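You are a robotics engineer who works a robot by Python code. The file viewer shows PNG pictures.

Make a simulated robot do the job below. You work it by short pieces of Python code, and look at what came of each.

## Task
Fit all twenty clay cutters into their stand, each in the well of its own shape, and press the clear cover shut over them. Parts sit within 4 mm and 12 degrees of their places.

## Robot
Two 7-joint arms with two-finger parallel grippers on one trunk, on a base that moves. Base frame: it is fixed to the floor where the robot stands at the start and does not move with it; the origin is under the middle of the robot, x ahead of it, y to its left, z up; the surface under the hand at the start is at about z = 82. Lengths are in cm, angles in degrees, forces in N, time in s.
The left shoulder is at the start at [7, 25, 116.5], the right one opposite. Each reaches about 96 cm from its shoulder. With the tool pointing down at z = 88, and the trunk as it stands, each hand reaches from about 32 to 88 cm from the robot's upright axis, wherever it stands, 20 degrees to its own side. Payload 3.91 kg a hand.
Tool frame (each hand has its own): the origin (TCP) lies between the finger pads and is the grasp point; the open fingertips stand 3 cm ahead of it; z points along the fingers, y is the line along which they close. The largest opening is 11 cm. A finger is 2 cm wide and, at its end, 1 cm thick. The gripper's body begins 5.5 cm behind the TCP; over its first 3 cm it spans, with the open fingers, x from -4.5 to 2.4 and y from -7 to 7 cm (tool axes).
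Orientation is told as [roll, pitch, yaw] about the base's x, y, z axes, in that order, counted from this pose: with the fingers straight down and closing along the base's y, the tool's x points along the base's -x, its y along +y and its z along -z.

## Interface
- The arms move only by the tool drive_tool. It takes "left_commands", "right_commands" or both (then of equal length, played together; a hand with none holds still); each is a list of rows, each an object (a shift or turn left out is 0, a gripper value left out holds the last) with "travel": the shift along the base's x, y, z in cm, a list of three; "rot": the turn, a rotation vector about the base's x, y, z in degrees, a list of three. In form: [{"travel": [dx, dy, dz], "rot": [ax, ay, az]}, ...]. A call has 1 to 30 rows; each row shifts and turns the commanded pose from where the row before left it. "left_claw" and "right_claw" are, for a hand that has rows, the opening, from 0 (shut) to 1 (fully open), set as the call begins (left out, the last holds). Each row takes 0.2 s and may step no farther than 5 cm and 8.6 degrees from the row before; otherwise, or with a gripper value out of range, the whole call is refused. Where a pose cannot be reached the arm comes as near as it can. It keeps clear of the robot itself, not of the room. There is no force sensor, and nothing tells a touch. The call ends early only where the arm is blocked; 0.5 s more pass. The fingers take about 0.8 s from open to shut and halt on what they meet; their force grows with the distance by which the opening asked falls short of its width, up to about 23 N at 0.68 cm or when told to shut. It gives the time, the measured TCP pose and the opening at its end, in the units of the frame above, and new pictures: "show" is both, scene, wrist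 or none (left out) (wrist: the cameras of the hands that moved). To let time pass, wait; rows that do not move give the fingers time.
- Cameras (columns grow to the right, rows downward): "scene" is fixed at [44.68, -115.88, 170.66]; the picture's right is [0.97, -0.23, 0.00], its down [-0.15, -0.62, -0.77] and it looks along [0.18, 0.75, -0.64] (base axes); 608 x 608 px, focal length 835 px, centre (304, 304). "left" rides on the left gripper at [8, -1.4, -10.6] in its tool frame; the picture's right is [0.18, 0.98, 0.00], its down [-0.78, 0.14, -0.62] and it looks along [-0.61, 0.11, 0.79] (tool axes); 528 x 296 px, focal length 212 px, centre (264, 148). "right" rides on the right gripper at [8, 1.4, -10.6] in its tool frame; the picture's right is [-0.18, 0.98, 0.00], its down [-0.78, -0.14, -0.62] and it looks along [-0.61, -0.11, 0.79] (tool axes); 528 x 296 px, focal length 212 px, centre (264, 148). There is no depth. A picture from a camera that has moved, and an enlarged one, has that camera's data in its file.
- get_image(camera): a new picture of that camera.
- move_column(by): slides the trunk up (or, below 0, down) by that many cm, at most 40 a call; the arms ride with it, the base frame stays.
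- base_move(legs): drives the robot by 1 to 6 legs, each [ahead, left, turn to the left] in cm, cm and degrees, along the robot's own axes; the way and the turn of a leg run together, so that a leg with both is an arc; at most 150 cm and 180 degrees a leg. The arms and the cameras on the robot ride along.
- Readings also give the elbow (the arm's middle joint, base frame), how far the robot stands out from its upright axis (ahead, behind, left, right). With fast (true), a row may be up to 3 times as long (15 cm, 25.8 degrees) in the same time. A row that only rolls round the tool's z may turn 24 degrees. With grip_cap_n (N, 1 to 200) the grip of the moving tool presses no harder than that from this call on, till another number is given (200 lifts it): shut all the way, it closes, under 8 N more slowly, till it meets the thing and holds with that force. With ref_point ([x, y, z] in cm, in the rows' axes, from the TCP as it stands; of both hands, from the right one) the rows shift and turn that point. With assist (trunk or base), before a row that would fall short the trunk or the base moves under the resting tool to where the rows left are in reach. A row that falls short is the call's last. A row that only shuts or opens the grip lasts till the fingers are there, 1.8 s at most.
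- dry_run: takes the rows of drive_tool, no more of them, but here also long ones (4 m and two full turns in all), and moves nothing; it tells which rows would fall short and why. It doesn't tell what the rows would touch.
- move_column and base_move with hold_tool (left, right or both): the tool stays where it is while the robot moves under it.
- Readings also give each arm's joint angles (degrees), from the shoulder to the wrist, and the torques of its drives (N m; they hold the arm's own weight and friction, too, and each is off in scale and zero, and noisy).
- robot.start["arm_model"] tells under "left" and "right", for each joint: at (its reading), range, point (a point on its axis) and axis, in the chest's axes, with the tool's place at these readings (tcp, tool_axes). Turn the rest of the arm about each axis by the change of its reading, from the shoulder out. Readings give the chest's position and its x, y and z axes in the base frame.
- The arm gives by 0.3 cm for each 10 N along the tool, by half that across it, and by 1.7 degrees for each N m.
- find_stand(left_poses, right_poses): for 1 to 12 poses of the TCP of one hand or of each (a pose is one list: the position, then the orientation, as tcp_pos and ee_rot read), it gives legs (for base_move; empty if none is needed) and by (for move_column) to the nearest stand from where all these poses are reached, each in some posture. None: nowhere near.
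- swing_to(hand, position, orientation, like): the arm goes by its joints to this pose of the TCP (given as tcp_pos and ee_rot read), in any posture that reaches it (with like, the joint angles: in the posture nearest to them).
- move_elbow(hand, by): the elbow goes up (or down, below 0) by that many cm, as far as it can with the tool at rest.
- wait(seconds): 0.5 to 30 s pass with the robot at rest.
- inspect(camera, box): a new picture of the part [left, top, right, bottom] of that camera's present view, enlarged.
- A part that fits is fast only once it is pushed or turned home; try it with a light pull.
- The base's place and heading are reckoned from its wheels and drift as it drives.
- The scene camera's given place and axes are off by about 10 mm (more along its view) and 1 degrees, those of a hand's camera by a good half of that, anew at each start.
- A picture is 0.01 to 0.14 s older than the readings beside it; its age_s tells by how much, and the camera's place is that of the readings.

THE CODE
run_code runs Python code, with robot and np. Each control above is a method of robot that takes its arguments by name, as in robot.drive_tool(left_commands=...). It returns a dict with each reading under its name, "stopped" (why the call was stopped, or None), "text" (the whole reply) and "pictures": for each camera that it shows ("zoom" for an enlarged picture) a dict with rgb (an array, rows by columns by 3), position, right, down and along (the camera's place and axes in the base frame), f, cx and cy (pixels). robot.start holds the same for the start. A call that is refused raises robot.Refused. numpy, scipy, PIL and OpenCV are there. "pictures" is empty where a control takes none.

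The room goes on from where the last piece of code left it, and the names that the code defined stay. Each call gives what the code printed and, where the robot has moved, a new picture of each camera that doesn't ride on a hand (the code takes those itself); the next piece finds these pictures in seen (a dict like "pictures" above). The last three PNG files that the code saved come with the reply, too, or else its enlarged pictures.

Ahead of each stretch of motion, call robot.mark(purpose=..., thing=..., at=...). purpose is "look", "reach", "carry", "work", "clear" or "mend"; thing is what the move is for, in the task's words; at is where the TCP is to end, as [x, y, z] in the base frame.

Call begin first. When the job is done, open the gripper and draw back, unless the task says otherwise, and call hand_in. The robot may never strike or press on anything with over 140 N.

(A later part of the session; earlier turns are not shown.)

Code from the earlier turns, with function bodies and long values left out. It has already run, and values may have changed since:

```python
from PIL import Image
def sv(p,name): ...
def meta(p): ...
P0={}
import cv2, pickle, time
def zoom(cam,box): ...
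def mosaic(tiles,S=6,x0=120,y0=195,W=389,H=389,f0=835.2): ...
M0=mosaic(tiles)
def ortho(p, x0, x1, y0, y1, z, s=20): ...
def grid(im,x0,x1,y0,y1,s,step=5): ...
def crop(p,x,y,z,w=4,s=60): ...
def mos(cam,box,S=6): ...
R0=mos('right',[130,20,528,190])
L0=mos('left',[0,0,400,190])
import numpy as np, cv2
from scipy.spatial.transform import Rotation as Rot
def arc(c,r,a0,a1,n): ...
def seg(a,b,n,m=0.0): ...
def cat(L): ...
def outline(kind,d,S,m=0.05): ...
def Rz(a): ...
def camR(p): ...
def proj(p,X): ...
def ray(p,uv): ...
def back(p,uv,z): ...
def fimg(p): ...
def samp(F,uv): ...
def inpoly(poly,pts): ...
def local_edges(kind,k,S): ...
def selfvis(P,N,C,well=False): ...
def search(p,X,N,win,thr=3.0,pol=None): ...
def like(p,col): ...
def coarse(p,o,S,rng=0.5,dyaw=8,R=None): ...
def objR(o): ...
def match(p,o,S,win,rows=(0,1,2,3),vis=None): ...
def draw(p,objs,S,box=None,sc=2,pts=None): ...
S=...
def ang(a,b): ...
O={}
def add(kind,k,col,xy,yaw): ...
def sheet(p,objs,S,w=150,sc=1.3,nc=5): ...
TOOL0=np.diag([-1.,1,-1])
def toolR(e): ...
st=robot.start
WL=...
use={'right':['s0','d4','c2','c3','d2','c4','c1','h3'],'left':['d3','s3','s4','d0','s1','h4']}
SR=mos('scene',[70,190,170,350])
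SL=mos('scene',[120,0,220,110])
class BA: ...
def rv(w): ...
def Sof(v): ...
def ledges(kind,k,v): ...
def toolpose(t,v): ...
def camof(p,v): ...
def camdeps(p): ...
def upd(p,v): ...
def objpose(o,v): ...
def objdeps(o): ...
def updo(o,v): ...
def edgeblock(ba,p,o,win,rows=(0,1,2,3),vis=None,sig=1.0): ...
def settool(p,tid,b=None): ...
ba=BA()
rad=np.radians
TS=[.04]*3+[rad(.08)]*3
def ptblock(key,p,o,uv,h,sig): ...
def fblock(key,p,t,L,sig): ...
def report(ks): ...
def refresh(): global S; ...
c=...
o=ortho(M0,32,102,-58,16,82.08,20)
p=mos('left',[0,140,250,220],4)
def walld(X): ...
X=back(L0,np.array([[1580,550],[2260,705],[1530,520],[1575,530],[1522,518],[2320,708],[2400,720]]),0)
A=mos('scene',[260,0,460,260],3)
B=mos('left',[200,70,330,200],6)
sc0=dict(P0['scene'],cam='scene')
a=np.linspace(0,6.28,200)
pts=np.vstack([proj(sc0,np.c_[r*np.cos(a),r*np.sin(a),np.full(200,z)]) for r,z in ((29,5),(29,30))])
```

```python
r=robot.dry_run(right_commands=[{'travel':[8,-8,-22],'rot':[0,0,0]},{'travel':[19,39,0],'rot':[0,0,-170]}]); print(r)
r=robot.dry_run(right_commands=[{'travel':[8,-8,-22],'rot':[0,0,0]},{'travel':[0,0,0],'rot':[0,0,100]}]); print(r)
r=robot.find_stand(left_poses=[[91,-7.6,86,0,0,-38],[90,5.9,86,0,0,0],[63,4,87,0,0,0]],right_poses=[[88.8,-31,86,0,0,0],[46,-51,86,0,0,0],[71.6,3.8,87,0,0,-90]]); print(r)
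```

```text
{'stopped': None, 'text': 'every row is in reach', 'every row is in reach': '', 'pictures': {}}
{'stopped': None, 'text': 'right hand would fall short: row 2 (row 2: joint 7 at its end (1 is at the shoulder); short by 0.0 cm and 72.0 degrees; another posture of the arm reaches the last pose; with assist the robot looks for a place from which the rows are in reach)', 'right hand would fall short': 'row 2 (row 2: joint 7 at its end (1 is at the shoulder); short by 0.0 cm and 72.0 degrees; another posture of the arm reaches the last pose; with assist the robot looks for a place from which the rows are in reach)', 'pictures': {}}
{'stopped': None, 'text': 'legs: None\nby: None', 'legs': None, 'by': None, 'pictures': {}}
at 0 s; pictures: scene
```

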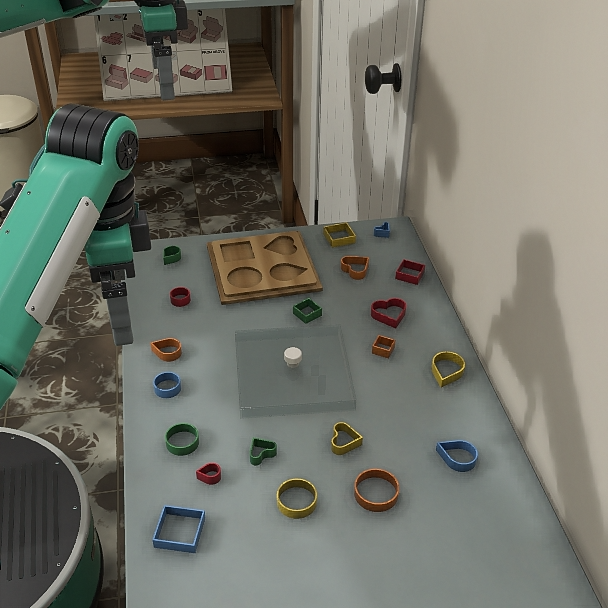

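```python
import re
X=np.array([[153,85],[450,38],[700,3],[0,120],[390,68],[675,27],[300,107],[1000,8]])
q=mos('right',[0,0,400,80],3); q['pos0']=q['position'].copy(); settool(q,'tR0'); upd(q,ba.v)
for z in (0,15,30,70): print(z,(walld(back(q,X,z))+53.6).round(1))
def TR(psi,tilt=0):
    # tilt>0: body leans toward tool +x (camera side)
    return Rz(rad(psi))@TOOL0@Rot.from_euler('y',-tilt,degrees=True).as_matrix()
print(TR(0,15).round(2))
def rowsof(poses):
    R=[]
    for (p0,r0),(p1,r1) in zip(poses[:-1],poses[1:]):
        R.append({'travel':[float(x) for x in np.asarray(p1)-p0],'rot':[float(x) for x in np.degrees(Rot.from_matrix(r1@r0.T).as_rotvec())]})
    return R
cur=(np.array(st['right_tcp_pos']),toolR(st['right_ee_rot']))
def probe(B,way):
    Z=Rz(-rad(B[2])); P=[cur]+[(Z@(np.array(p,float)-[B[0],B[1],B[3]]),Z@TR(ps,ti)) for p,ps,ti in way]
    return robot.dry_run(right_commands=rowsof(P))['text']
def lim(B,xy,tilt=0):
    t=probe(B,[((*xy,93),-40,tilt),((*xy,86),-40,tilt),((*xy,86),40,tilt),((*xy,86),130,tilt)])
    m=re.search(r'row (\d+): (.*?)short by ([\d.]+) cm and ([\d.]+) deg',t)
    if not m: return t
    k=int(m.group(1)); return (k,m.group(2)[:28],float(m.group(3)),round([0,-40,-40,40,130][k]-float(m.group(4))))
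t=time.time()
for B in ([10,-8,15,6],[10,-5,10,4]):
    print(B)
    for n,o in {**O,**WL}.items(): print(n,lim(B,o['pos'][:2],15 if n in('h4','s2') else 0))
print(time.time()-t)
```

```text
0 [1.9 1.5 1.8 3.6 4.3 4.4 7.9 8. ]
15 [1.1 0.7 1.  2.6 3.2 3.2 6.3 6.4]
30 [ 0.3 -0.   0.2  1.5  2.1  2.1  4.7  4.8]
70 [-1.9 -2.1 -1.9 -1.2 -0.9 -0.9  0.6  0.6]
[[-0.97  0.    0.26]
 [ 0.    1.    0.  ]
 [-0.26  0.   -0.97]]
[10, -8, 15, 6]
c0 (3, 'joint 7 at its end (1 is at ', 0.1, 23)
c1 (3, 'joint 7 at its end (1 is at ', 0.1, 32)
c2 (4, 'joint 7 at its end (1 is at ', 0.0, 65)
c3 (1, 'joint 4 at its end (1 is at ', 5.0, -51)
c4 (4, 'joint 3, 7 at its end (1 is ', 0.2, 116)
s0 (4, 'joint 5, 7 at its end (1 is ', 0.2, 114)
s1 (4, 'joint 7 at its end (1 is at ', 0.0, 51)
s2 (4, 'joint 7 at its end (1 is at ', 0.0, 41)
s3 (4, 'joint 7 at its end (1 is at ', 0.1, 67)
s4 (4, 'joint 7 at its end (1 is at ', 0.1, 44)
d0 (3, 'joint 7 at its end (1 is at ', 0.0, 25)
d1 (3, 'joint 7 at its end (1 is at ', 0.0, 14)
d2 (4, 'joint 3, 7 at its end (1 is ', 0.1, 114)
d3 (4, 'joint 7 at its end (1 is at ', 0.3, 108)
d4 (4, 'joint 7 at its end (1 is at ', 0.0, 51)
h0 (4, 'joint 7 at its end (1 is at ', 0.0, 44)
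h1 (4, 'joint 7 at its end (1 is at ', 0.0, 53)
h2 (4, 'joint 7 at its end (1 is at ', 0.1, 38)
h3 (4, 'joint 7 at its end (1 is at ', 0.1, 47)
h4 (4, 'joint 7 at its end (1 is at ', 0.1, 43)
c (4, 'joint 7 at its end (1 is at ', 0.1, 86)
s (4, 'joint 7 at its end (1 is at ', 0.1, 86)
h (4, 'joint 7 at its end (1 is at ', 0.0, 72)
d (4, 'joint 7 at its end (1 is at ', 0.1, 74)
[10, -5, 10, 4]
c0 (3, 'joint 7 at its end (1 is at ', 0.0, 18)
c1 (3, 'joint 7 at its end (1 is at ', 0.0, 26)
c2 (4, 'joint 7 at its end (1 is at ', 0.1, 58)
c3 (4, 'joint 3, 7 at its end (1 is ', 0.1, 91)
c4 (4, 'joint 3, 7 at its end (1 is ', 0.1, 107)
s0 (4, 'joint 5, 7 at its end (1 is ', 0.1, 114)
s1 (4, 'joint 7 at its end (1 is at ', 0.1, 48)
s2 (4, 'joint 7 at its end (1 is at ', 0.1, 38)
s3 (4, 'joint 7 at its end (1 is at ', 0.1, 63)
s4 (4, 'joint 7 at its end (1 is at ', 0.1, 40)
d0 (3, 'joint 7 at its end (1 is at ', 0.0, 21)
d1 (3, 'joint 7 at its end (1 is at ', 0.0, 9)
d2 (4, 'joint 3, 7 at its end (1 is ', 0.1, 106)
d3 (4, 'joint 7 at its end (1 is at ', 0.1, 103)
d4 (4, 'joint 7 at its end (1 is at ', 0.1, 43)
h0 (4, 'joint 7 at its end (1 is at ', 0.1, 40)
h1 (4, 'joint 7 at its end (1 is at ', 0.2, 50)
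h2 (3, 'joint 7 at its end (1 is at ', 0.0, 33)
h3 (4, 'joint 7 at its end (1 is at ', 0.0, 41)
h4 (4, 'joint 7 at its end (1 is at ', 0.0, 40)
c (4, 'joint 7 at its end (1 is at ', 0.0, 82)
s (4, 'joint 7 at its end (1 is at ', 0.1, 83)
h (4, 'joint 7 at its end (1 is at ', 0.0, 69)
d (4, 'joint 7 at its end (1 is at ', 0.1, 70)
30.296559810638428
at 0 s; pictures: scene, 090_zoom.png, 091_zoom.png, 092_zoom.png
```

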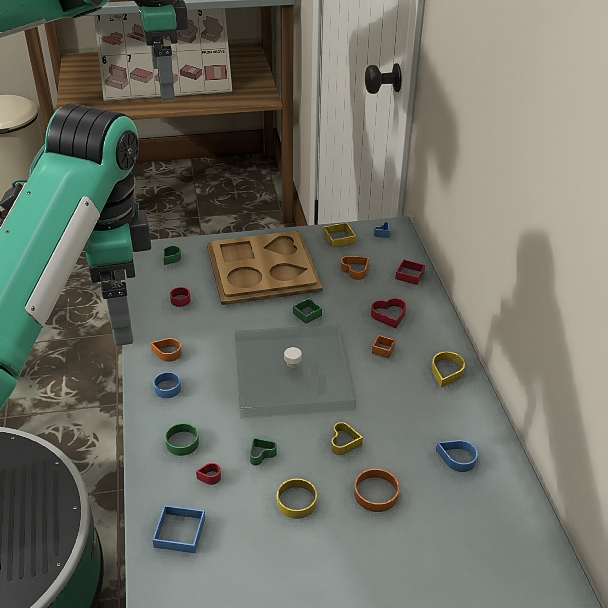

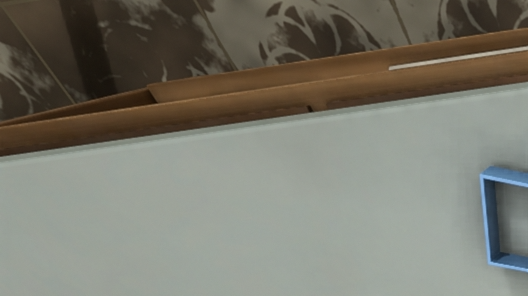

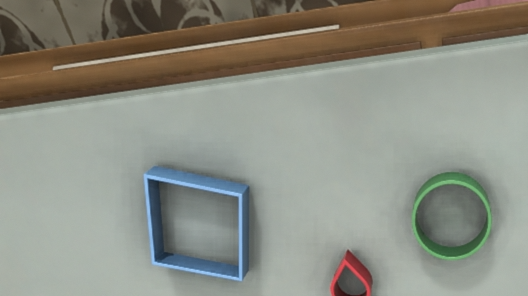

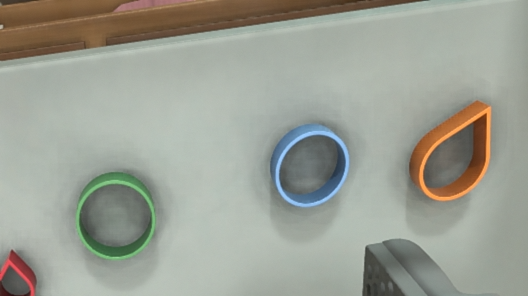

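```python
deg=np.degrees
def wrap(a): return (a+180)%360-180
def grasp_geom(n,side):
    """returns grasp point in cutter frame, width; side for hearts +1/-1"""
    o=O[n]; d=o['k']*S['step']; k=o['kind']
    if k=='c': return np.zeros(2),2*(S['cR']-d)
    if k=='s': return np.zeros(2),2*(S['sA']-d)
    if k=='d': return np.zeros(2),2*(S['dR']-d)
    al=S['hAl']; t=np.array([np.cos(al),-side*np.sin(al)])
    return S['hC']*np.sin(al)*t,2*(S['hR']-d)+2*S['hC']*np.cos(al)
def options(n):
    o=O[n]; y=deg(o['yaw']); wy=deg(WL[o['kind']]['yaw']); k=o['kind']; L=[]
    if k=='c':
        for a in range(-200,11,15):
            for b in range(-215,41,15): L.append((a,b,0))
    if k=='s':
        for i in range(-3,2):
            for j in range(-2,1): L.append((y+90*i,wy+90*j,0))
    D=wrap(wy-y)
    if k=='d':
        for f in (-360,-180,0,180):
            for de in (-30,-15,0,15,30):
                for w in (-360,0,360): L.append((y+f+de,y+f+de+D+w,0))
    if k=='h':
        for side in (1,-1):
            for f in (-360,-180,0,180):
                a=y+side*(90-deg(S['hAl']))-90+f
                for w in (-360,0,360): L.append((a,a+D+w,side))
    hi={'c0':5,'c1':10,'d1':-8,'d0':15,'h2':22,'h3':28}.get(n,28)
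    lo={'c4':-200,'d3':-200,'d2':-200,'c3':-200,'s0':-200}.get(n,-230)
    L=[l for l in L if lo<=l[0]<=hi and -225<=l[1]<=45]
    if n in('s2','h4'): L=[l for l in L if -40<l[0]<0]
    if n=='d0': L=[(y+180-36.2,y+180-36.2+D-360,0)]
    return L
OPT={n:options(n) for n in O}
def seqcost(order):
    st_=[(0,0.,[])]; pos=np.array([56,-32.])
    for n in order:
        a=O[n]['pos'][:2]; b=WL[n[0]]['pos'][:2]; d1=np.linalg.norm(a-pos)/4.2+4; d2=np.linalg.norm(a-b)/4.2+4; new={}
        A=np.array(OPT[n]); ps=np.array([s[0] for s in st_]); cs=np.array([s[1] for s in st_])
        r1=np.abs(A[:,0][:,None]-ps[None]); c=cs[None]+np.maximum(d1,r1/7.5+3)+0.02*r1; j=c.argmin(1); r2=np.abs(A[:,1]-A[:,0]); c=c.min(1)+np.maximum(d2,r2/7.5+3)+0.02*r2
        for i in range(len(A)):
            if A[i,1] not in new or c[i]<new[A[i,1]][1]: new[A[i,1]]=(A[i,1],c[i],st_[j[i]][2]+[(n,*A[i])])
        st_=list(new.values()); pos=b
    return min(st_,key=lambda s:s[1])
import random
def toorder(s):
    c={k:4 for k in 'csdh'}; L=[]
    for k in s: L.append(k+str(c[k])); c[k]-=1
    return L
s=list('c'+'s'*5+'c'*4+'d'*5+'h'*5); print(seqcost(toorder(s))[1]); random.seed(1)
best=cu=seqcost(toorder(s)); t=time.time(); it=0
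while time.time()-t<25:
    s2=s[:]; i=random.randrange(1,20); x=s2.pop(i); s2.insert(random.randrange(1,20),x); c=seqcost(toorder(s2)); it+=1
    if c[1]<cu[1]+random.expovariate(1)*3*(1-(time.time()-t)/25): s,cu=s2,c
    if cu[1]<best[1]: best=cu
print(it,best[1]); 
for l in best[2]: print(l[0],np.round(l[1:],1))
```

```text
650.9433055682026
12613 613.1572140343483
c4 [10 10  0]
c3 [10 10  0]
c2 [10 10  0]
d4 [  23.4 -150.5    0. ]
s4 [-127.9  -90.4    0. ]
d3 [-102.9   29.5    0. ]
s3 [25.3 -0.4  0. ]
h4 [ -21.7 -139.1   -1. ]
h3 [-109.9  -41.8    1. ]
s2 [-37.9  -0.4   0. ]
s1 [ 5.3 -0.4  0. ]
d2 [   2.3 -150.5    0. ]
c1 [-140 -125    0]
h2 [ -63.3 -221.8    1. ]
h1 [-198.8  -41.8    1. ]
h0 [ -48.2 -139.1   -1. ]
d1 [ -71.7 -210.5    0. ]
c0 [-140  -50    0]
s0 [-22.2  -0.4   0. ]
d0 [  18.7 -216.7    0. ]
at 0 s; pictures: none, as the robot has not moved
```

```python
import itertools
res=sorted([(seqcost(toorder(list('c'*5+a*5+b*5+c*5)))[1],a+b+c) for a,b,c in itertools.permutations('sdh')]); print(res)
PLAN=seqcost(toorder(list('c'*5+'s'*5+'h'*5+'d'*5)))[2]
TILT={'s2':18,'h4':18,'d0':12}
cov=np.array([[56.7,-33.7],[73.0,-35.9],[75.2,-19.8],[58.9,-17.6]]); stand=np.array([[58.2,-8.4],[75.4,-8.5],[75.5,8.6],[58.3,8.7]])
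def dense(P): return np.vstack([np.linspace(a,b,60) for a,b in zip(P,np.roll(P,-1,0))])
def clearance(n,psi,side,mg=0.8):
    g,w=grasp_geom(n,side); o=O[n]; G=o['pos'][:2]+(Rz(o['yaw'])[:2,:2]@g); Z=Rz(rad(psi))[:2,:2]
    F=np.vstack([dense(np.array([[-1,s*(w/2+mg)],[1,s*(w/2+mg)],[1,s*(w/2+mg+1.1)],[-1,s*(w/2+mg+1.1)]])) for s in(1,-1)])@Z.T+G
    obs={m:outline(q['kind'],q['k']*.3,S)[0]@Rz(q['yaw'])[:2,:2].T+q['pos'][:2] for m,q in O.items() if m!=n}; obs['cover']=dense(cov); obs['stand']=dense(stand)
    return min((round(float(np.linalg.norm(F[:,None]-P[None],axis=2).min()),1),m) for m,P in obs.items())
B=[10,0,5,0]; prev=((56,-32,95),0)
for n,a,b,side in PLAN:
    ti=TILT.get(n,0); p=O[n]['pos']; w=WL[n[0]]['pos']
    way=[((*prev[0][:2],93),prev[1]/2,0),((*prev[0][:2],93),prev[1],0),((*(p[:2]+prev[0][:2])/2,93),(a+prev[1])/2,ti/2),((*p[:2],92),a,ti),((*p[:2],85.8),a,ti),((*p[:2],92),a,ti),((*(p[:2]+w[:2])/2,93),(a+b)/2,ti),((*w[:2],91),b,ti),((*w[:2],86.8),b,ti)]
    print(n,np.round([a,b,side],1),clearance(n,a,side),probe(B,way)[:150]); prev=(w,b)
```

```text
[(np.float64(629.7140969635477), 'hsd'), (np.float64(629.7591749001175), 'dsh'), (np.float64(633.2911088209331), 'shd'), (np.float64(636.0378074335114), 'hds'), (np.float64(649.7515488174008), 'dhs'), (np.float64(650.9607543896585), 'sdh')]
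c4 [-35 -35   0] (3.7, 'stand') every row is in reach
c3 [-35 -35   0] (2.0, 'd2') every row is in reach
c2 [-35 -35   0] (3.7, 'd4') every row is in reach
c1 [-35 -35   0] (4.8, 'h3') every row is in reach
c0 [-35 -35   0] (4.1, 'h2') every row is in reach
s4 [-37.9  -0.4   0. ] (2.4, 'h0') every row is in reach
s3 [25.3 -0.4  0. ] (1.6, 'stand') every row is in reach
s2 [-37.9  -0.4   0. ] (4.8, 'h0') every row is in reach
s1 [ 5.3 -0.4  0. ] (3.4, 'h1') every row is in reach
s0 [-22.2  -0.4   0. ] (3.4, 'd4') every row is in reach
h4 [ -21.7 -139.1   -1. ] (4.3, 's1') every row is in reach
h3 [-109.9  -41.8    1. ] (3.6, 'd4') every row is in reach
h2 [ -63.3 -221.8    1. ] (3.4, 'cover') every row is in reach
h1 [-198.8  -41.8    1. ] (3.8, 's1') every row is in reach
h0 [ -48.2 -139.1   -1. ] (2.6, 's4') every row is in reach
d4 [ -36.6 -210.5    0. ] (2.7, 'h3') every row is in reach
d3 [-162.9  -30.5    0. ] (4.5, 'stand') every row is in reach
d2 [ -27.7 -180.5    0. ] (1.8, 'c3') every row is in reach
d1 [-191.7   29.5    0. ] (8.2, 'c0') every row is in reach
d0 [  18.7 -216.7    0. ] (4.8, 's4') every row is in reach
at 0 s; pictures: scene
```

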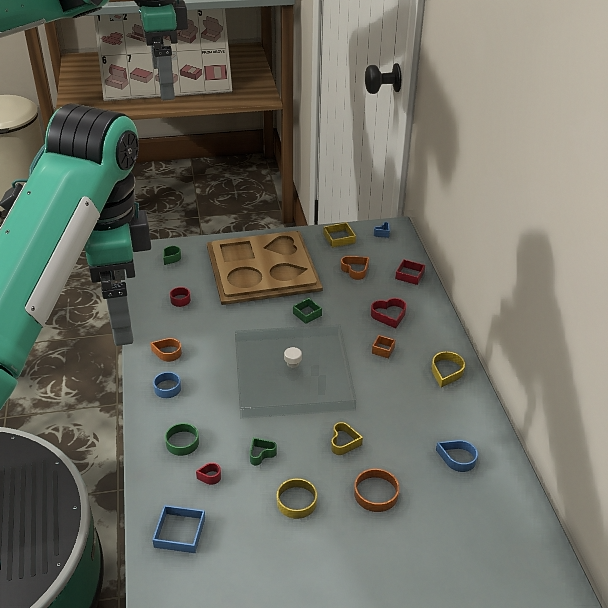

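```python
robot.mark(purpose='reach',thing='clay cutters (stand at the table within reach of all)',at=[56.3,-31.5,109])
r=robot.base_move(legs=[[10,-1,6]]); print(r['text'])
```

```text
clock: 1.6
left_tcp_pos: [62.06, 18.78, 114.36]
left_ee_rot: [0.1, 0.1, 6.0]
left_grip_width: 11.0
left_joint angles: [90.5, 32.6, -64.1, 103.7, -83.1, 115.3, -107.3]
left_joint torques: [26.64, -0.06, 9.12, -0.96, 0.15, 0.09, -0.17]
left_elbow: [46.28, 48.61, 117.48]
right_tcp_pos: [56.2, -31.05, 108.87]
right_ee_rot: [0.1, 0.1, 6.0]
right_grip_width: 11.03
right_joint angles: [68.6, 68.9, -44.3, 125.9, -80.7, 115.1, -124.1]
right_joint torques: [9.15, 7.56, 5.65, -0.18, 0.23, 0.16, 0.14]
right_elbow: [38.08, -59.59, 112.21]
trunk travel left (down, up): [-60.0, 34.0]
robot x, y, heading: [9.8, -0.42, 6.1]
stands out: [59.0, 29.0, 53.0, 70.2]
chest position: [10.35, -0.49, 116.41]
chest axes: [[0.9945, 0.1048, -0.0045], [-0.1048, 0.9945, 0.0007], [0.0046, -0.0003, 1.0]]
at 2 s; pictures: scene
```

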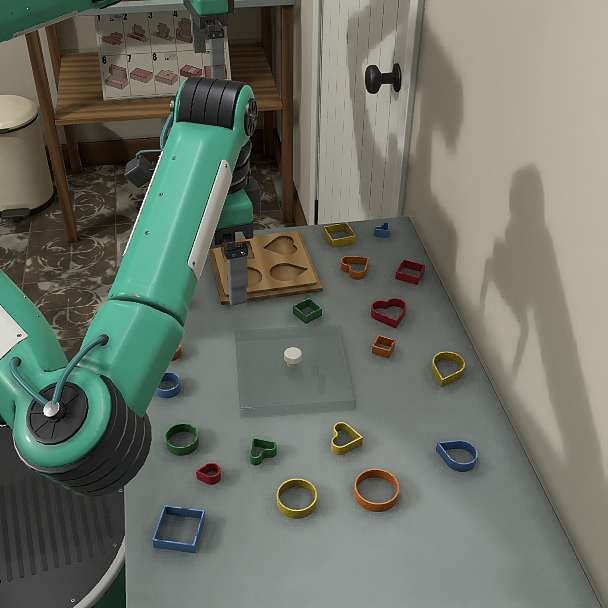

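```python
NV=[0]; VIEWS={}
def hview(cam,box,Sx=6,r=None):
    p=mos(cam,box,Sx); NV[0]+=1; p['name']='V%d'%NV[0]; tid='t'+p['name']; settool(p,tid); ba.add(tid,np.zeros(6),TS); upd(p,ba.v)
    if r is not None:
        p['gw']=r[cam+'_grip_width']; p['rd']=(np.array(r[cam+'_tcp_pos']),toolR(r[cam+'_ee_rot']))
    VIEWS[p['name']]=p; return p
R1=hview('right',[60,0,528,190],r=r); L1=hview('left',[0,0,300,190],r=r)
for p in (R1,L1): print(p['tp'].round(2),p['rd'][0],deg(Rot.from_matrix(p['tR']@TOOL0).as_euler('xyz')).round(2))
Image.fromarray(draw(R1,list(O.values())+list(WL.values()),S,None,0.7)).save('a.png')
Image.fromarray(draw(L1,list(O.values())+list(WL.values()),S,None,0.8)).save('b.png')
```

```text
[ 56.1  -31.14 108.89] [ 56.2  -31.05 108.87] [0.14 0.23 6.03]
[ 62.04  18.84 114.31] [ 62.06  18.78 114.36] [0.06 0.18 6.11]
at 2 s; pictures: a.png, b.png
```

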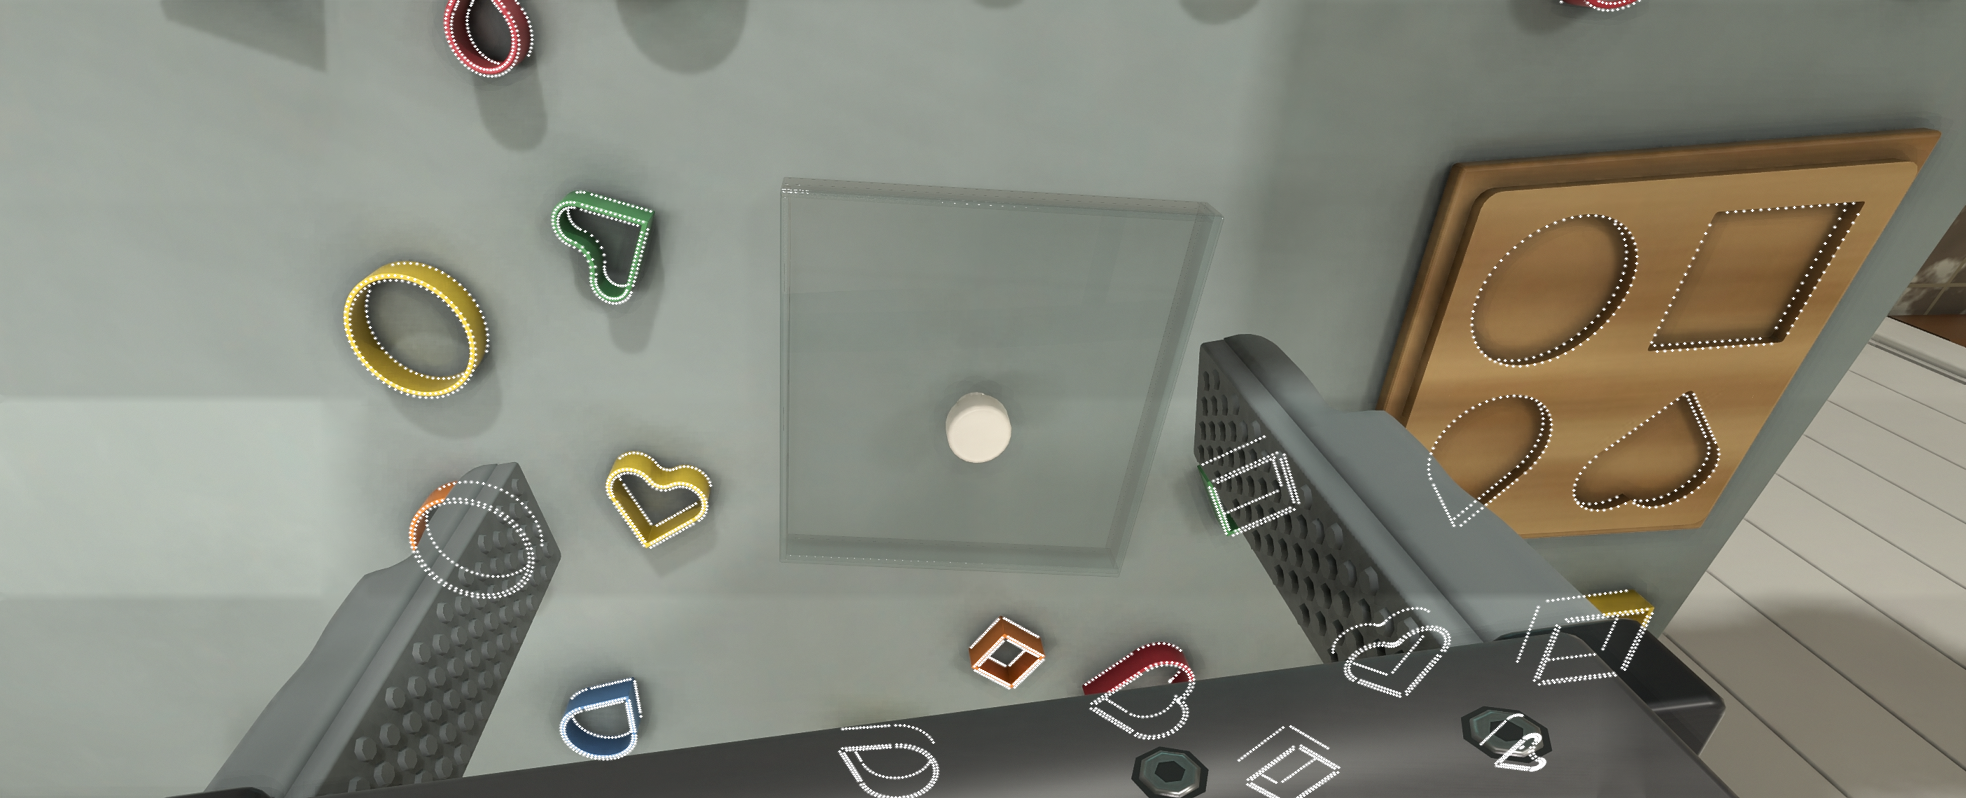

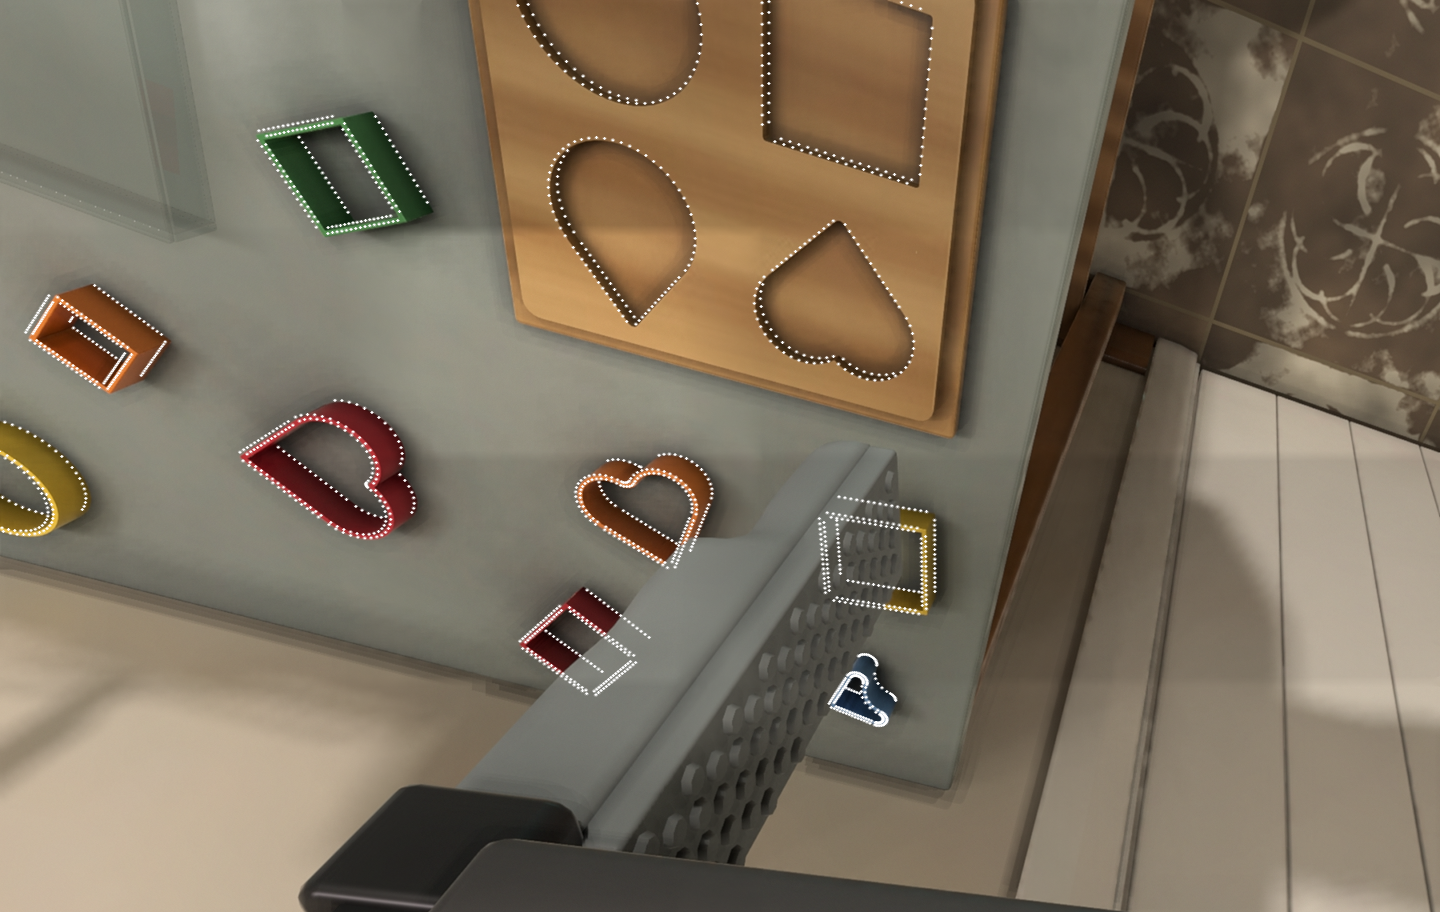

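```python
def rayhit(C,X,lo,hi):
    D=X-C
    with np.errstate(all='ignore'):
        a=(np.array(lo)-C)/D; b=(np.array(hi)-C)/D
    t0=np.minimum(a,b).max(1); t1=np.maximum(a,b).min(1)
    return (t0<t1)&(t0<1)&(t1>0)
def gripvis(p,m=0.12):
    P,R=toolpose(p,ba.v); C=R.T@(p['position']-P); g=p['gw']/2
    bx=[((-2.4,-7.3,-9.5),(2.4+m,7.3,-5.4))]
    for s in (1,-1):
        for xw,y1,z0,z1 in ((1.0,1.1,0.6,3.0),(1.25,1.9,-5.5,0.9)):
            ys=sorted([s*(g-m*.3),s*(g+y1+m)]); bx.append(((-xw-m,ys[0],z0),(xw+m,ys[1],z1+m)))
    def vis(X):
        Xt=(X-P)@R; k=np.ones(len(X),bool)
        for lo,hi in bx: k&=~rayhit(C,Xt,lo,hi)
        return k
    return vis
def wallhit(C,X,o,m=0.04):
    """is the ray C->X blocked by cutter o's wall?"""
    R=objR(o); c=R.T@(C-o['pos']); Y=(X-o['pos'])@R; d=o['k']*S['step']
    po=outline(o['kind'],d-m,S,0)[0]; pi=outline(o['kind'],d+S['t']+m,S,0)[0]; D=c-Y
    allout=np.ones(len(X),bool); allin=np.ones(len(X),bool); z0=np.maximum(Y[:,2]+0.05,-m); z1=S['h']+m
    for fr in np.linspace(0,1,5):
        z=z0+(z1-z0)*fr; Q=(Y+D*((z-Y[:,2])/D[:,2])[:,None])[:,:2]
        allout&=~inpoly(po,Q); allin&=inpoly(pi,Q)
    return ~(allout|allin)&(Y[:,2]<S['h']-0.2)
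def visfor(p,o,others=()):
    g=gripvis(p) if p['cam']!='scene' else (lambda X:np.ones(len(X),bool))
    def vis(X):
        k=g(X)
        for q in others:
            if q is not o and np.linalg.norm(q['pos'][:2]-o['pos'][:2])<14: k&=~wallhit(p['position'],X,q)
        return k
    return vis
ba.add('b0',[0,0,0],[.3,.3,rad(.3)]); L0['b']=R0['b']='b0'
for k in [k for k in ba.blocks if k[0] in('L0','R0')]:
    o=O[k[1][2:]] if k[1][0]=='o' else WL[k[1][2:]]; edgeblock(ba,{'L0':L0,'R0':R0}[k[0]],o,2.5)
fblock(('f','R'),R0,R0,[(1,-1,0,318,539),(-1,-1,0,383,674),(1,1,0,1295,370),(-1,1,0,1285,528)],2)
fblock(('f','L'),L0,L0,[(1,-1,0,1120,563),(-1,-1,0,1128,717),(1,1,0,2098,724),(-1,1,0,2033,856)],2)
fblock(('f','SR'),SR,R0,[(-1,1,0,331,539),(1,-1,1,270,937),(-1,-1,1,382,922)],3)
fblock(('f','SL'),SL,L0,[(1,1,0,204,414),(1,-1,1,247,604),(-1,-1,1,329,598)],3)
for win in (5,3,2.5):
    for p,ns in ((R1,['d4','c1','h3','h2','d1','s4']),(L1,['s3','s4','h0','h1','d0'])):
        for o in [O[n] for n in ns]+list(WL.values()): edgeblock(ba,p,o,win,vis=visfor(p,o))
    ba.solve(free=['tV1','tV2'],it=6)
c=ba.solve(it=6,cov=True); refresh(); report(['sc','he_left','he_right','zt','zw','fg','b0','tL0','tR0','tV1','tV2']); print({k:round(float(v),3) for k,v in S.items()}); print(c['zt'],c['w_c'])
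print({k:round(float(np.median(np.abs(b[1](ba.v)))),2) for k,b in ba.blocks.items() if k[0][0]=='V'})
def makepath(p0,a0,p1,a1,ztr,up=1.5,down=2.5,vmax=4.4,v0=1.3,v1=0.9,wmax=8.2):
    """a=(psi,tilt). rises 'up' straight, arcs over at ztr, comes down the last 'down' straight. returns list of (p,psi,tilt)"""
    p0=np.array(p0,float); p1=np.array(p1,float); A=p0+[0,0,up]; Bq=p1+[0,0,down]
    zt_=max(ztr,A[2],Bq[2]); d=Bq[:2]-A[:2]; Lh=np.linalg.norm(d); u=np.r_[d/max(Lh,1e-6),0]; rr=min(7,Lh/2)
    a=np.r_[A[:2],zt_]; b=np.r_[Bq[:2],zt_]; t=np.linspace(0,1,40)[:,None]
    bez=lambda x,y,z:(1-t)**2*x+2*t*(1-t)*y+t*t*z
    if p0[2]>ztr+4: mid=np.vstack([bez(A,np.r_[Bq[:2],max(Bq[2]+3,(A[2]+2*Bq[2])/3)],Bq)])
    else: mid=np.vstack([bez(A,a,a+u*rr),np.linspace(a+u*rr,b-u*rr,40),bez(b-u*rr,b,Bq)])
    sm=np.r_[0,np.cumsum(np.linalg.norm(np.diff(mid,axis=0),axis=1))]; f=sm/max(sm[-1],1e-6)
    P=np.vstack([np.linspace(p0,A,20),mid,np.linspace(Bq,p1,20)]); f=np.r_[np.zeros(20),f,np.ones(20)]
    ang_=np.array(a0,float)+(np.array(a1,float)-a0)*f[:,None]
    ds=np.linalg.norm(np.diff(P,axis=0),axis=1); s=np.r_[0,np.cumsum(ds)]; s=(s[1:]+s[:-1])/2; Lt=ds.sum()
    v=np.minimum(vmax,np.minimum(np.sqrt(v0**2+2.4*s),np.sqrt(v1**2+1.6*(Lt-s))))
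    dt=np.maximum(ds/v,np.linalg.norm(np.diff(ang_,axis=0),axis=1)/wmax)+1e-9; T=np.r_[0,np.cumsum(dt)]; n=int(np.ceil(T[-1])); ts=np.linspace(0,T[-1],n+1)
    return [(np.array([np.interp(x,T,P[:,i]) for i in range(3)]),np.interp(x,T,ang_[:,0]),np.interp(x,T,ang_[:,1])) for x in ts]
def torows(path,R0_=None):
    """R0_: measured start orientation; its small error is taken out along the way"""
    n=len(path)-1; E=np.zeros(3) if R0_ is None else Rot.from_matrix(R0_@TR(*path[0][1:]).T).as_rotvec()
    return rowsof([(p,rv(E*(1-i/n))@TR(a,b)) for i,(p,a,b) in enumerate(path)])
for n in ('c4',): print(O[n]['pos'])
pth=makepath(R1['tp'],(6,0),O['c4']['pos']+[0,0,3.76],(0,0),92,up=0,down=3); print(len(pth)); print(np.array([[*p,a] for p,a,b in pth]).round(1))
print(robot.dry_run(left_commands=[{'travel':[-11,15,-4],'rot':[0,0,0]}])['text'])
```

```text
sc [ 0.638  1.633 -1.045 -0.146 -0.662  0.247]
he_left [-0.556 -0.245  0.693  0.064  0.032 -0.047]
he_right [-0.914 -0.135  0.235  0.751  0.017 -0.257]
zt [82.042]
zw [83.026]
fg [0.978 0.078 2.952 0.959]
b0 [ 0.012 -0.028 -0.001]
tL0 [ 0.013  0.009 -0.019  0.063  0.024  0.024]
tR0 [-0.013 -0.01  -0.016  0.025  0.029  0.011]
tV1 [ 0.019 -0.001 -0.005 -0.033 -0.038 -0.018]
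tV2 [-0.029 -0.005  0.041 -0.03  -0.02  -0.077]
{'cR': 2.845, 'sA': 2.592, 'dR': 2.393, 'dAl': 0.631, 'hR': 1.703, 'hC': 1.192, 'hAl': 0.721, 'step': 0.3, 't': 0.186, 'h': 1.564, 'gap': 0.113, 'wd': 0.589}
[0.10866685] [0.04187162 0.03216753 0.00999983]
{('V1', 'o_d4'): 0.25, ('V1', 'o_c1'): 0.12, ('V1', 'o_h3'): 0.25, ('V1', 'o_h2'): 0.16, ('V1', 'o_d1'): 0.09, ('V1', 'o_s4'): 0.16, ('V1', 'w_c'): 0.09, ('V1', 'w_s'): 0.08, ('V1', 'w_h'): 0.12, ('V1', 'w_d'): 0.05, ('V2', 'o_s3'): 0.26, ('V2', 'o_s4'): 0.21, ('V2', 'o_h0'): 0.33, ('V2', 'o_h1'): 0.19, ('V2', 'o_d0'): 0.32, ('V2', 'w_c'): 0.07, ('V2', 'w_s'): 0.13, ('V2', 'w_h'): 0.16, ('V2', 'w_d'): 0.09}
[51.75519212 -5.65043719 82.04234519]
12
[[ 56.1 -31.1 108.9   6. ]
 [ 55.8 -29.4 108.    5.6]
 [ 55.3 -26.7 106.5   5.1]
 [ 54.7 -23.1 104.5   4.3]
 [ 54.1 -19.4 102.3   3.6]
 [ 53.5 -15.8  99.9   2.8]
 [ 52.9 -12.3  97.4   2. ]
 [ 52.3  -9.   94.6   1.2]
 [ 51.9  -6.7  91.8   0.6]
 [ 51.8  -5.7  89.2   0.1]
 [ 51.8  -5.7  87.1   0. ]
 [ 51.8  -5.7  85.8   0. ]]
every row is in reach
at 2 s; pictures: scene
```

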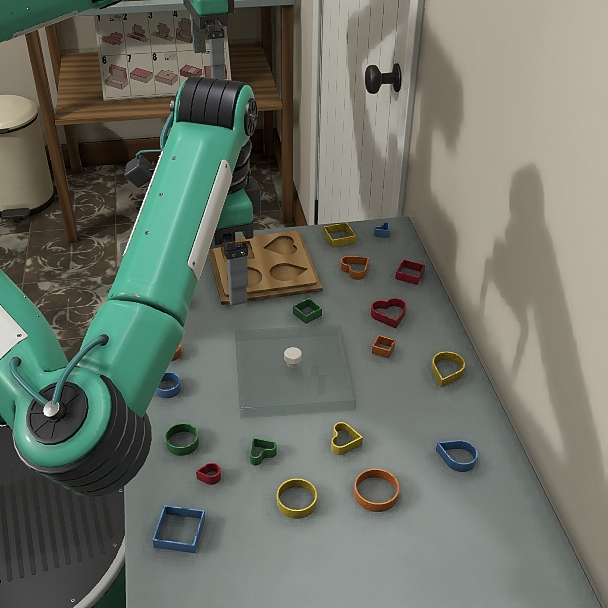

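```python
import inspect as _i
def makepath(p0,a0,p1,a1,ztr,up=1.5,down=2.5,vmax=4.4,v0=1.0,v1=0.6,wmax=8.2):
    p0=np.array(p0,float); p1=np.array(p1,float); A=p0+[0,0,up]; Bq=p1+[0,0,down]
    zt_=max(ztr,A[2],Bq[2]); d=Bq[:2]-A[:2]; Lh=np.linalg.norm(d); u=np.r_[d/max(Lh,1e-6),0]; rr=min(7,Lh/2)
    a=np.r_[A[:2],zt_]; b=np.r_[Bq[:2],zt_]; t=np.linspace(0,1,40)[:,None]
    bez=lambda x,y,z:(1-t)**2*x+2*t*(1-t)*y+t*t*z
    if p0[2]>ztr+6: mid=np.vstack([bez(A,np.r_[Bq[:2],max(Bq[2]+3,(A[2]+2*Bq[2])/3)],Bq)])
    else: mid=np.vstack([bez(A,a,a+u*rr),np.linspace(a+u*rr,b-u*rr,40),bez(b-u*rr,b,Bq)])
    sm=np.r_[0,np.cumsum(np.linalg.norm(np.diff(mid,axis=0),axis=1))]; f=sm/max(sm[-1],1e-6)
    P=np.vstack([np.linspace(p0,A,20),mid,np.linspace(Bq,p1,20)]); f=np.r_[np.zeros(20),f,np.ones(20)]
    ang_=np.array(a0,float)+(np.array(a1,float)-a0)*f[:,None]
    ds=np.linalg.norm(np.diff(P,axis=0),axis=1); s=np.r_[0,np.cumsum(ds)]; s=(s[1:]+s[:-1])/2; Lt=ds.sum()
    v=np.minimum(vmax,np.minimum(np.sqrt(v0**2+2.0*s),np.sqrt(v1**2+1.1*(Lt-s))))
    dt=np.maximum(ds/v,np.linalg.norm(np.diff(ang_,axis=0),axis=1)/wmax)+1e-9; T=np.r_[0,np.cumsum(dt)]; n=int(np.ceil(T[-1])); ts=np.linspace(0,T[-1],n+1)
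    return [(np.array([np.interp(x,T,P[:,i]) for i in range(3)]),np.interp(x,T,ang_[:,0]),np.interp(x,T,ang_[:,1])) for x in ts]
ST={}
def sense(r):
    """tool pose from the hand camera's given place"""
    p=dict(r['pictures']['right'],cam='right'); settool(p,None); ST.update(p=p['tp'],R=p['tR'],gw=r['right_grip_width'],r=r,pic=p); return p
def angs(R,near):
    y=R[:,1]; psi=deg(np.arctan2(-y[0],y[1])); psi=near+wrap(psi-near); L=TOOL0@Rz(-rad(psi))@R
    return psi,-deg(np.arctan2(L[0,2],L[2,2])),deg(np.arcsin(y[2]))
def status():
    r=ST['r']; print('t',r['clock'],'stopped',r['stopped'],'tcp',ST['p'].round(2),'psi/tilt/roll',np.round(angs(ST['R'],ST['a'][0]),2),'gw',ST['gw'],'q',r['right_joint angles'])
tgt=O['c4']['pos']+[0,0,3.78]
pth=makepath(R1['tp'],(6,0),tgt,(0,0),92,up=0,down=3); rows=torows(pth,R1['tR']); n=len(rows)
w=np.sin(np.linspace(0,np.pi,n+2)[1:-1]); w/=w.sum()
robot.mark(purpose='reach',thing='smallest round clay cutter (red)',at=[float(x) for x in tgt])
r=robot.drive_tool(right_commands=rows,left_commands=[{'travel':[-11*x,15*x,-4*x]} for x in w],right_claw=5.1/11,show='wrist')
sense(r); ST['a']=(0,0); status(); print(tgt,r['left_tcp_pos'],r['trunk travel left (down, up)'])
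p=hview('right',[130,0,440,195],r=r); print(p['tp'].round(3))
Image.fromarray(draw(p,list(O.values())+list(WL.values()),S,None,0.9)).save('a.png')
```

```text
t 5.4 stopped None tcp [51.43 -5.69 86.06] psi/tilt/roll [-0.13  0.27 -0.1 ] gw 5.14 q [65.6, 35.2, -83.3, 126.0, -111.0, 95.3, -85.3]
[51.75519212 -5.65043719 85.82234519] [50.79, 33.82, 110.43] [-60.0, 34.0]
[51.426 -5.687 86.06 ]
at 5 s; pictures: scene, a.png
```

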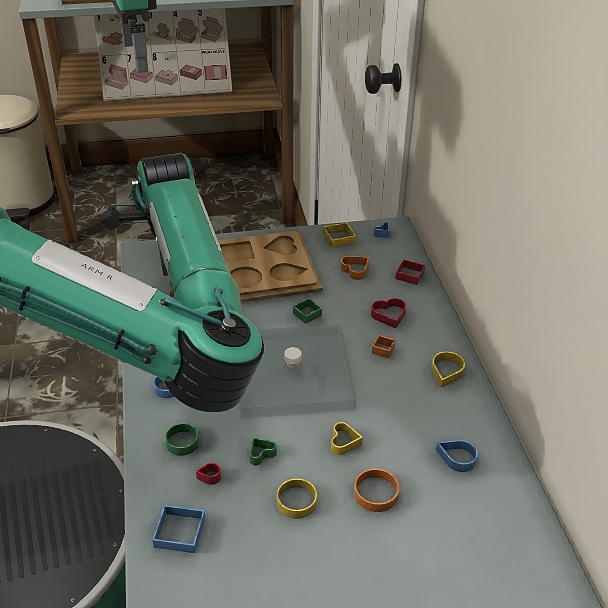

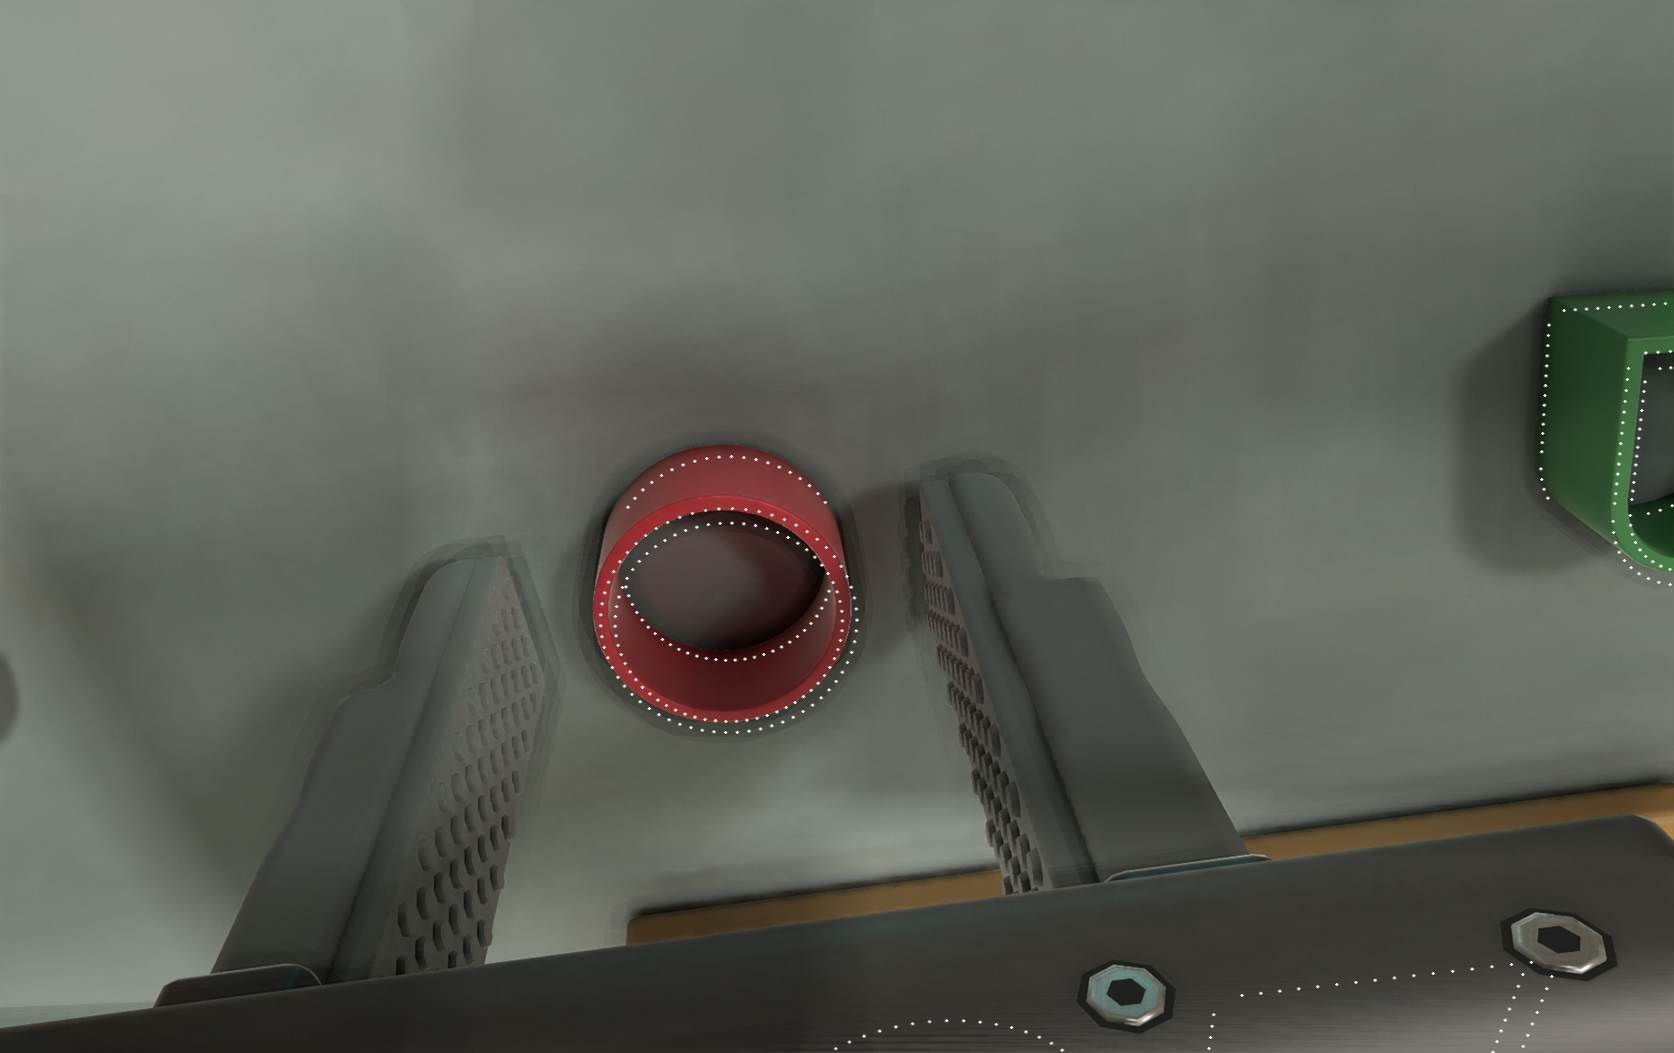

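```python
print(r['right_tcp_pos'],r['right_ee_rot'],r['chest position'],r['chest axes'],r['robot x, y, heading'],r['right_elbow'])
def lockview(p,o,rng=0.5):
    """shift the view's tool pose so that o's rim lies on its picture"""
    upd(p,ba.v); updo(o,ba.v); b=coarse(p,o,S,rng,2); ba.v[p['tid']][:3]-=b[1]-o['pos']; upd(p,ba.v); return b[0],(b[1]-o['pos']).round(2)
print(lockview(p,O['c4']))
ba.sg[p['tid']]=np.array([.3]*3+[rad(.2)]*3)
for win in (7,5,3):
    for o in (O['c4'],O['d3']): edgeblock(ba,p,o,win,vis=visfor(p,o),sig=1.5)
    c=ba.solve(free=[p['tid']],it=6,cov=True)
report([p['tid']]); print(c); upd(p,ba.v)
P,R=toolpose(p,ba.v); g=ba.v['fg']; Xf=np.array([[sx*g[0],sy*(p['gw']/2+g[1]),g[2]] for sx in(1,-1) for sy in (1,-1)])
Image.fromarray(draw(p,[O['c4'],O['d3']],S,[500,250,1860,900],1.3,pts=proj(p,Xf@R.T+P))).save('a.png')
print({k:round(float(np.median(np.abs(b[1](ba.v)))),2) for k,b in ba.blocks.items() if k[0]==p['name']})
print('cutter in tool',(R.T@(O['c4']['pos']-P)).round(3))
```

```text
[51.49, -5.66, 86.21] [0.0, -0.2, -0.1] [10.11, -0.31, 116.19] [[0.9945, 0.1045, -0.0033], [-0.1045, 0.9945, -0.0007], [0.0032, 0.001, 1.0]] [9.78, -0.42, 6.1] [52.25, -42.63, 102.42]
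(np.float32(0.28743407), array([-0.24, -0.02,  0.  ]))
tV3 [ 0.163  0.055  0.022  0.041 -0.061 -0.031]
{'tV3': array([0.01238266, 0.00996616, 0.01845327, 0.00205442, 0.00256775, 0.00113685])}
{('V3', 'o_c4'): 0.29, ('V3', 'o_d3'): 0.27}
cutter in tool [-0.143 -0.013  4.04 ]
at 5 s; pictures: a.png
```

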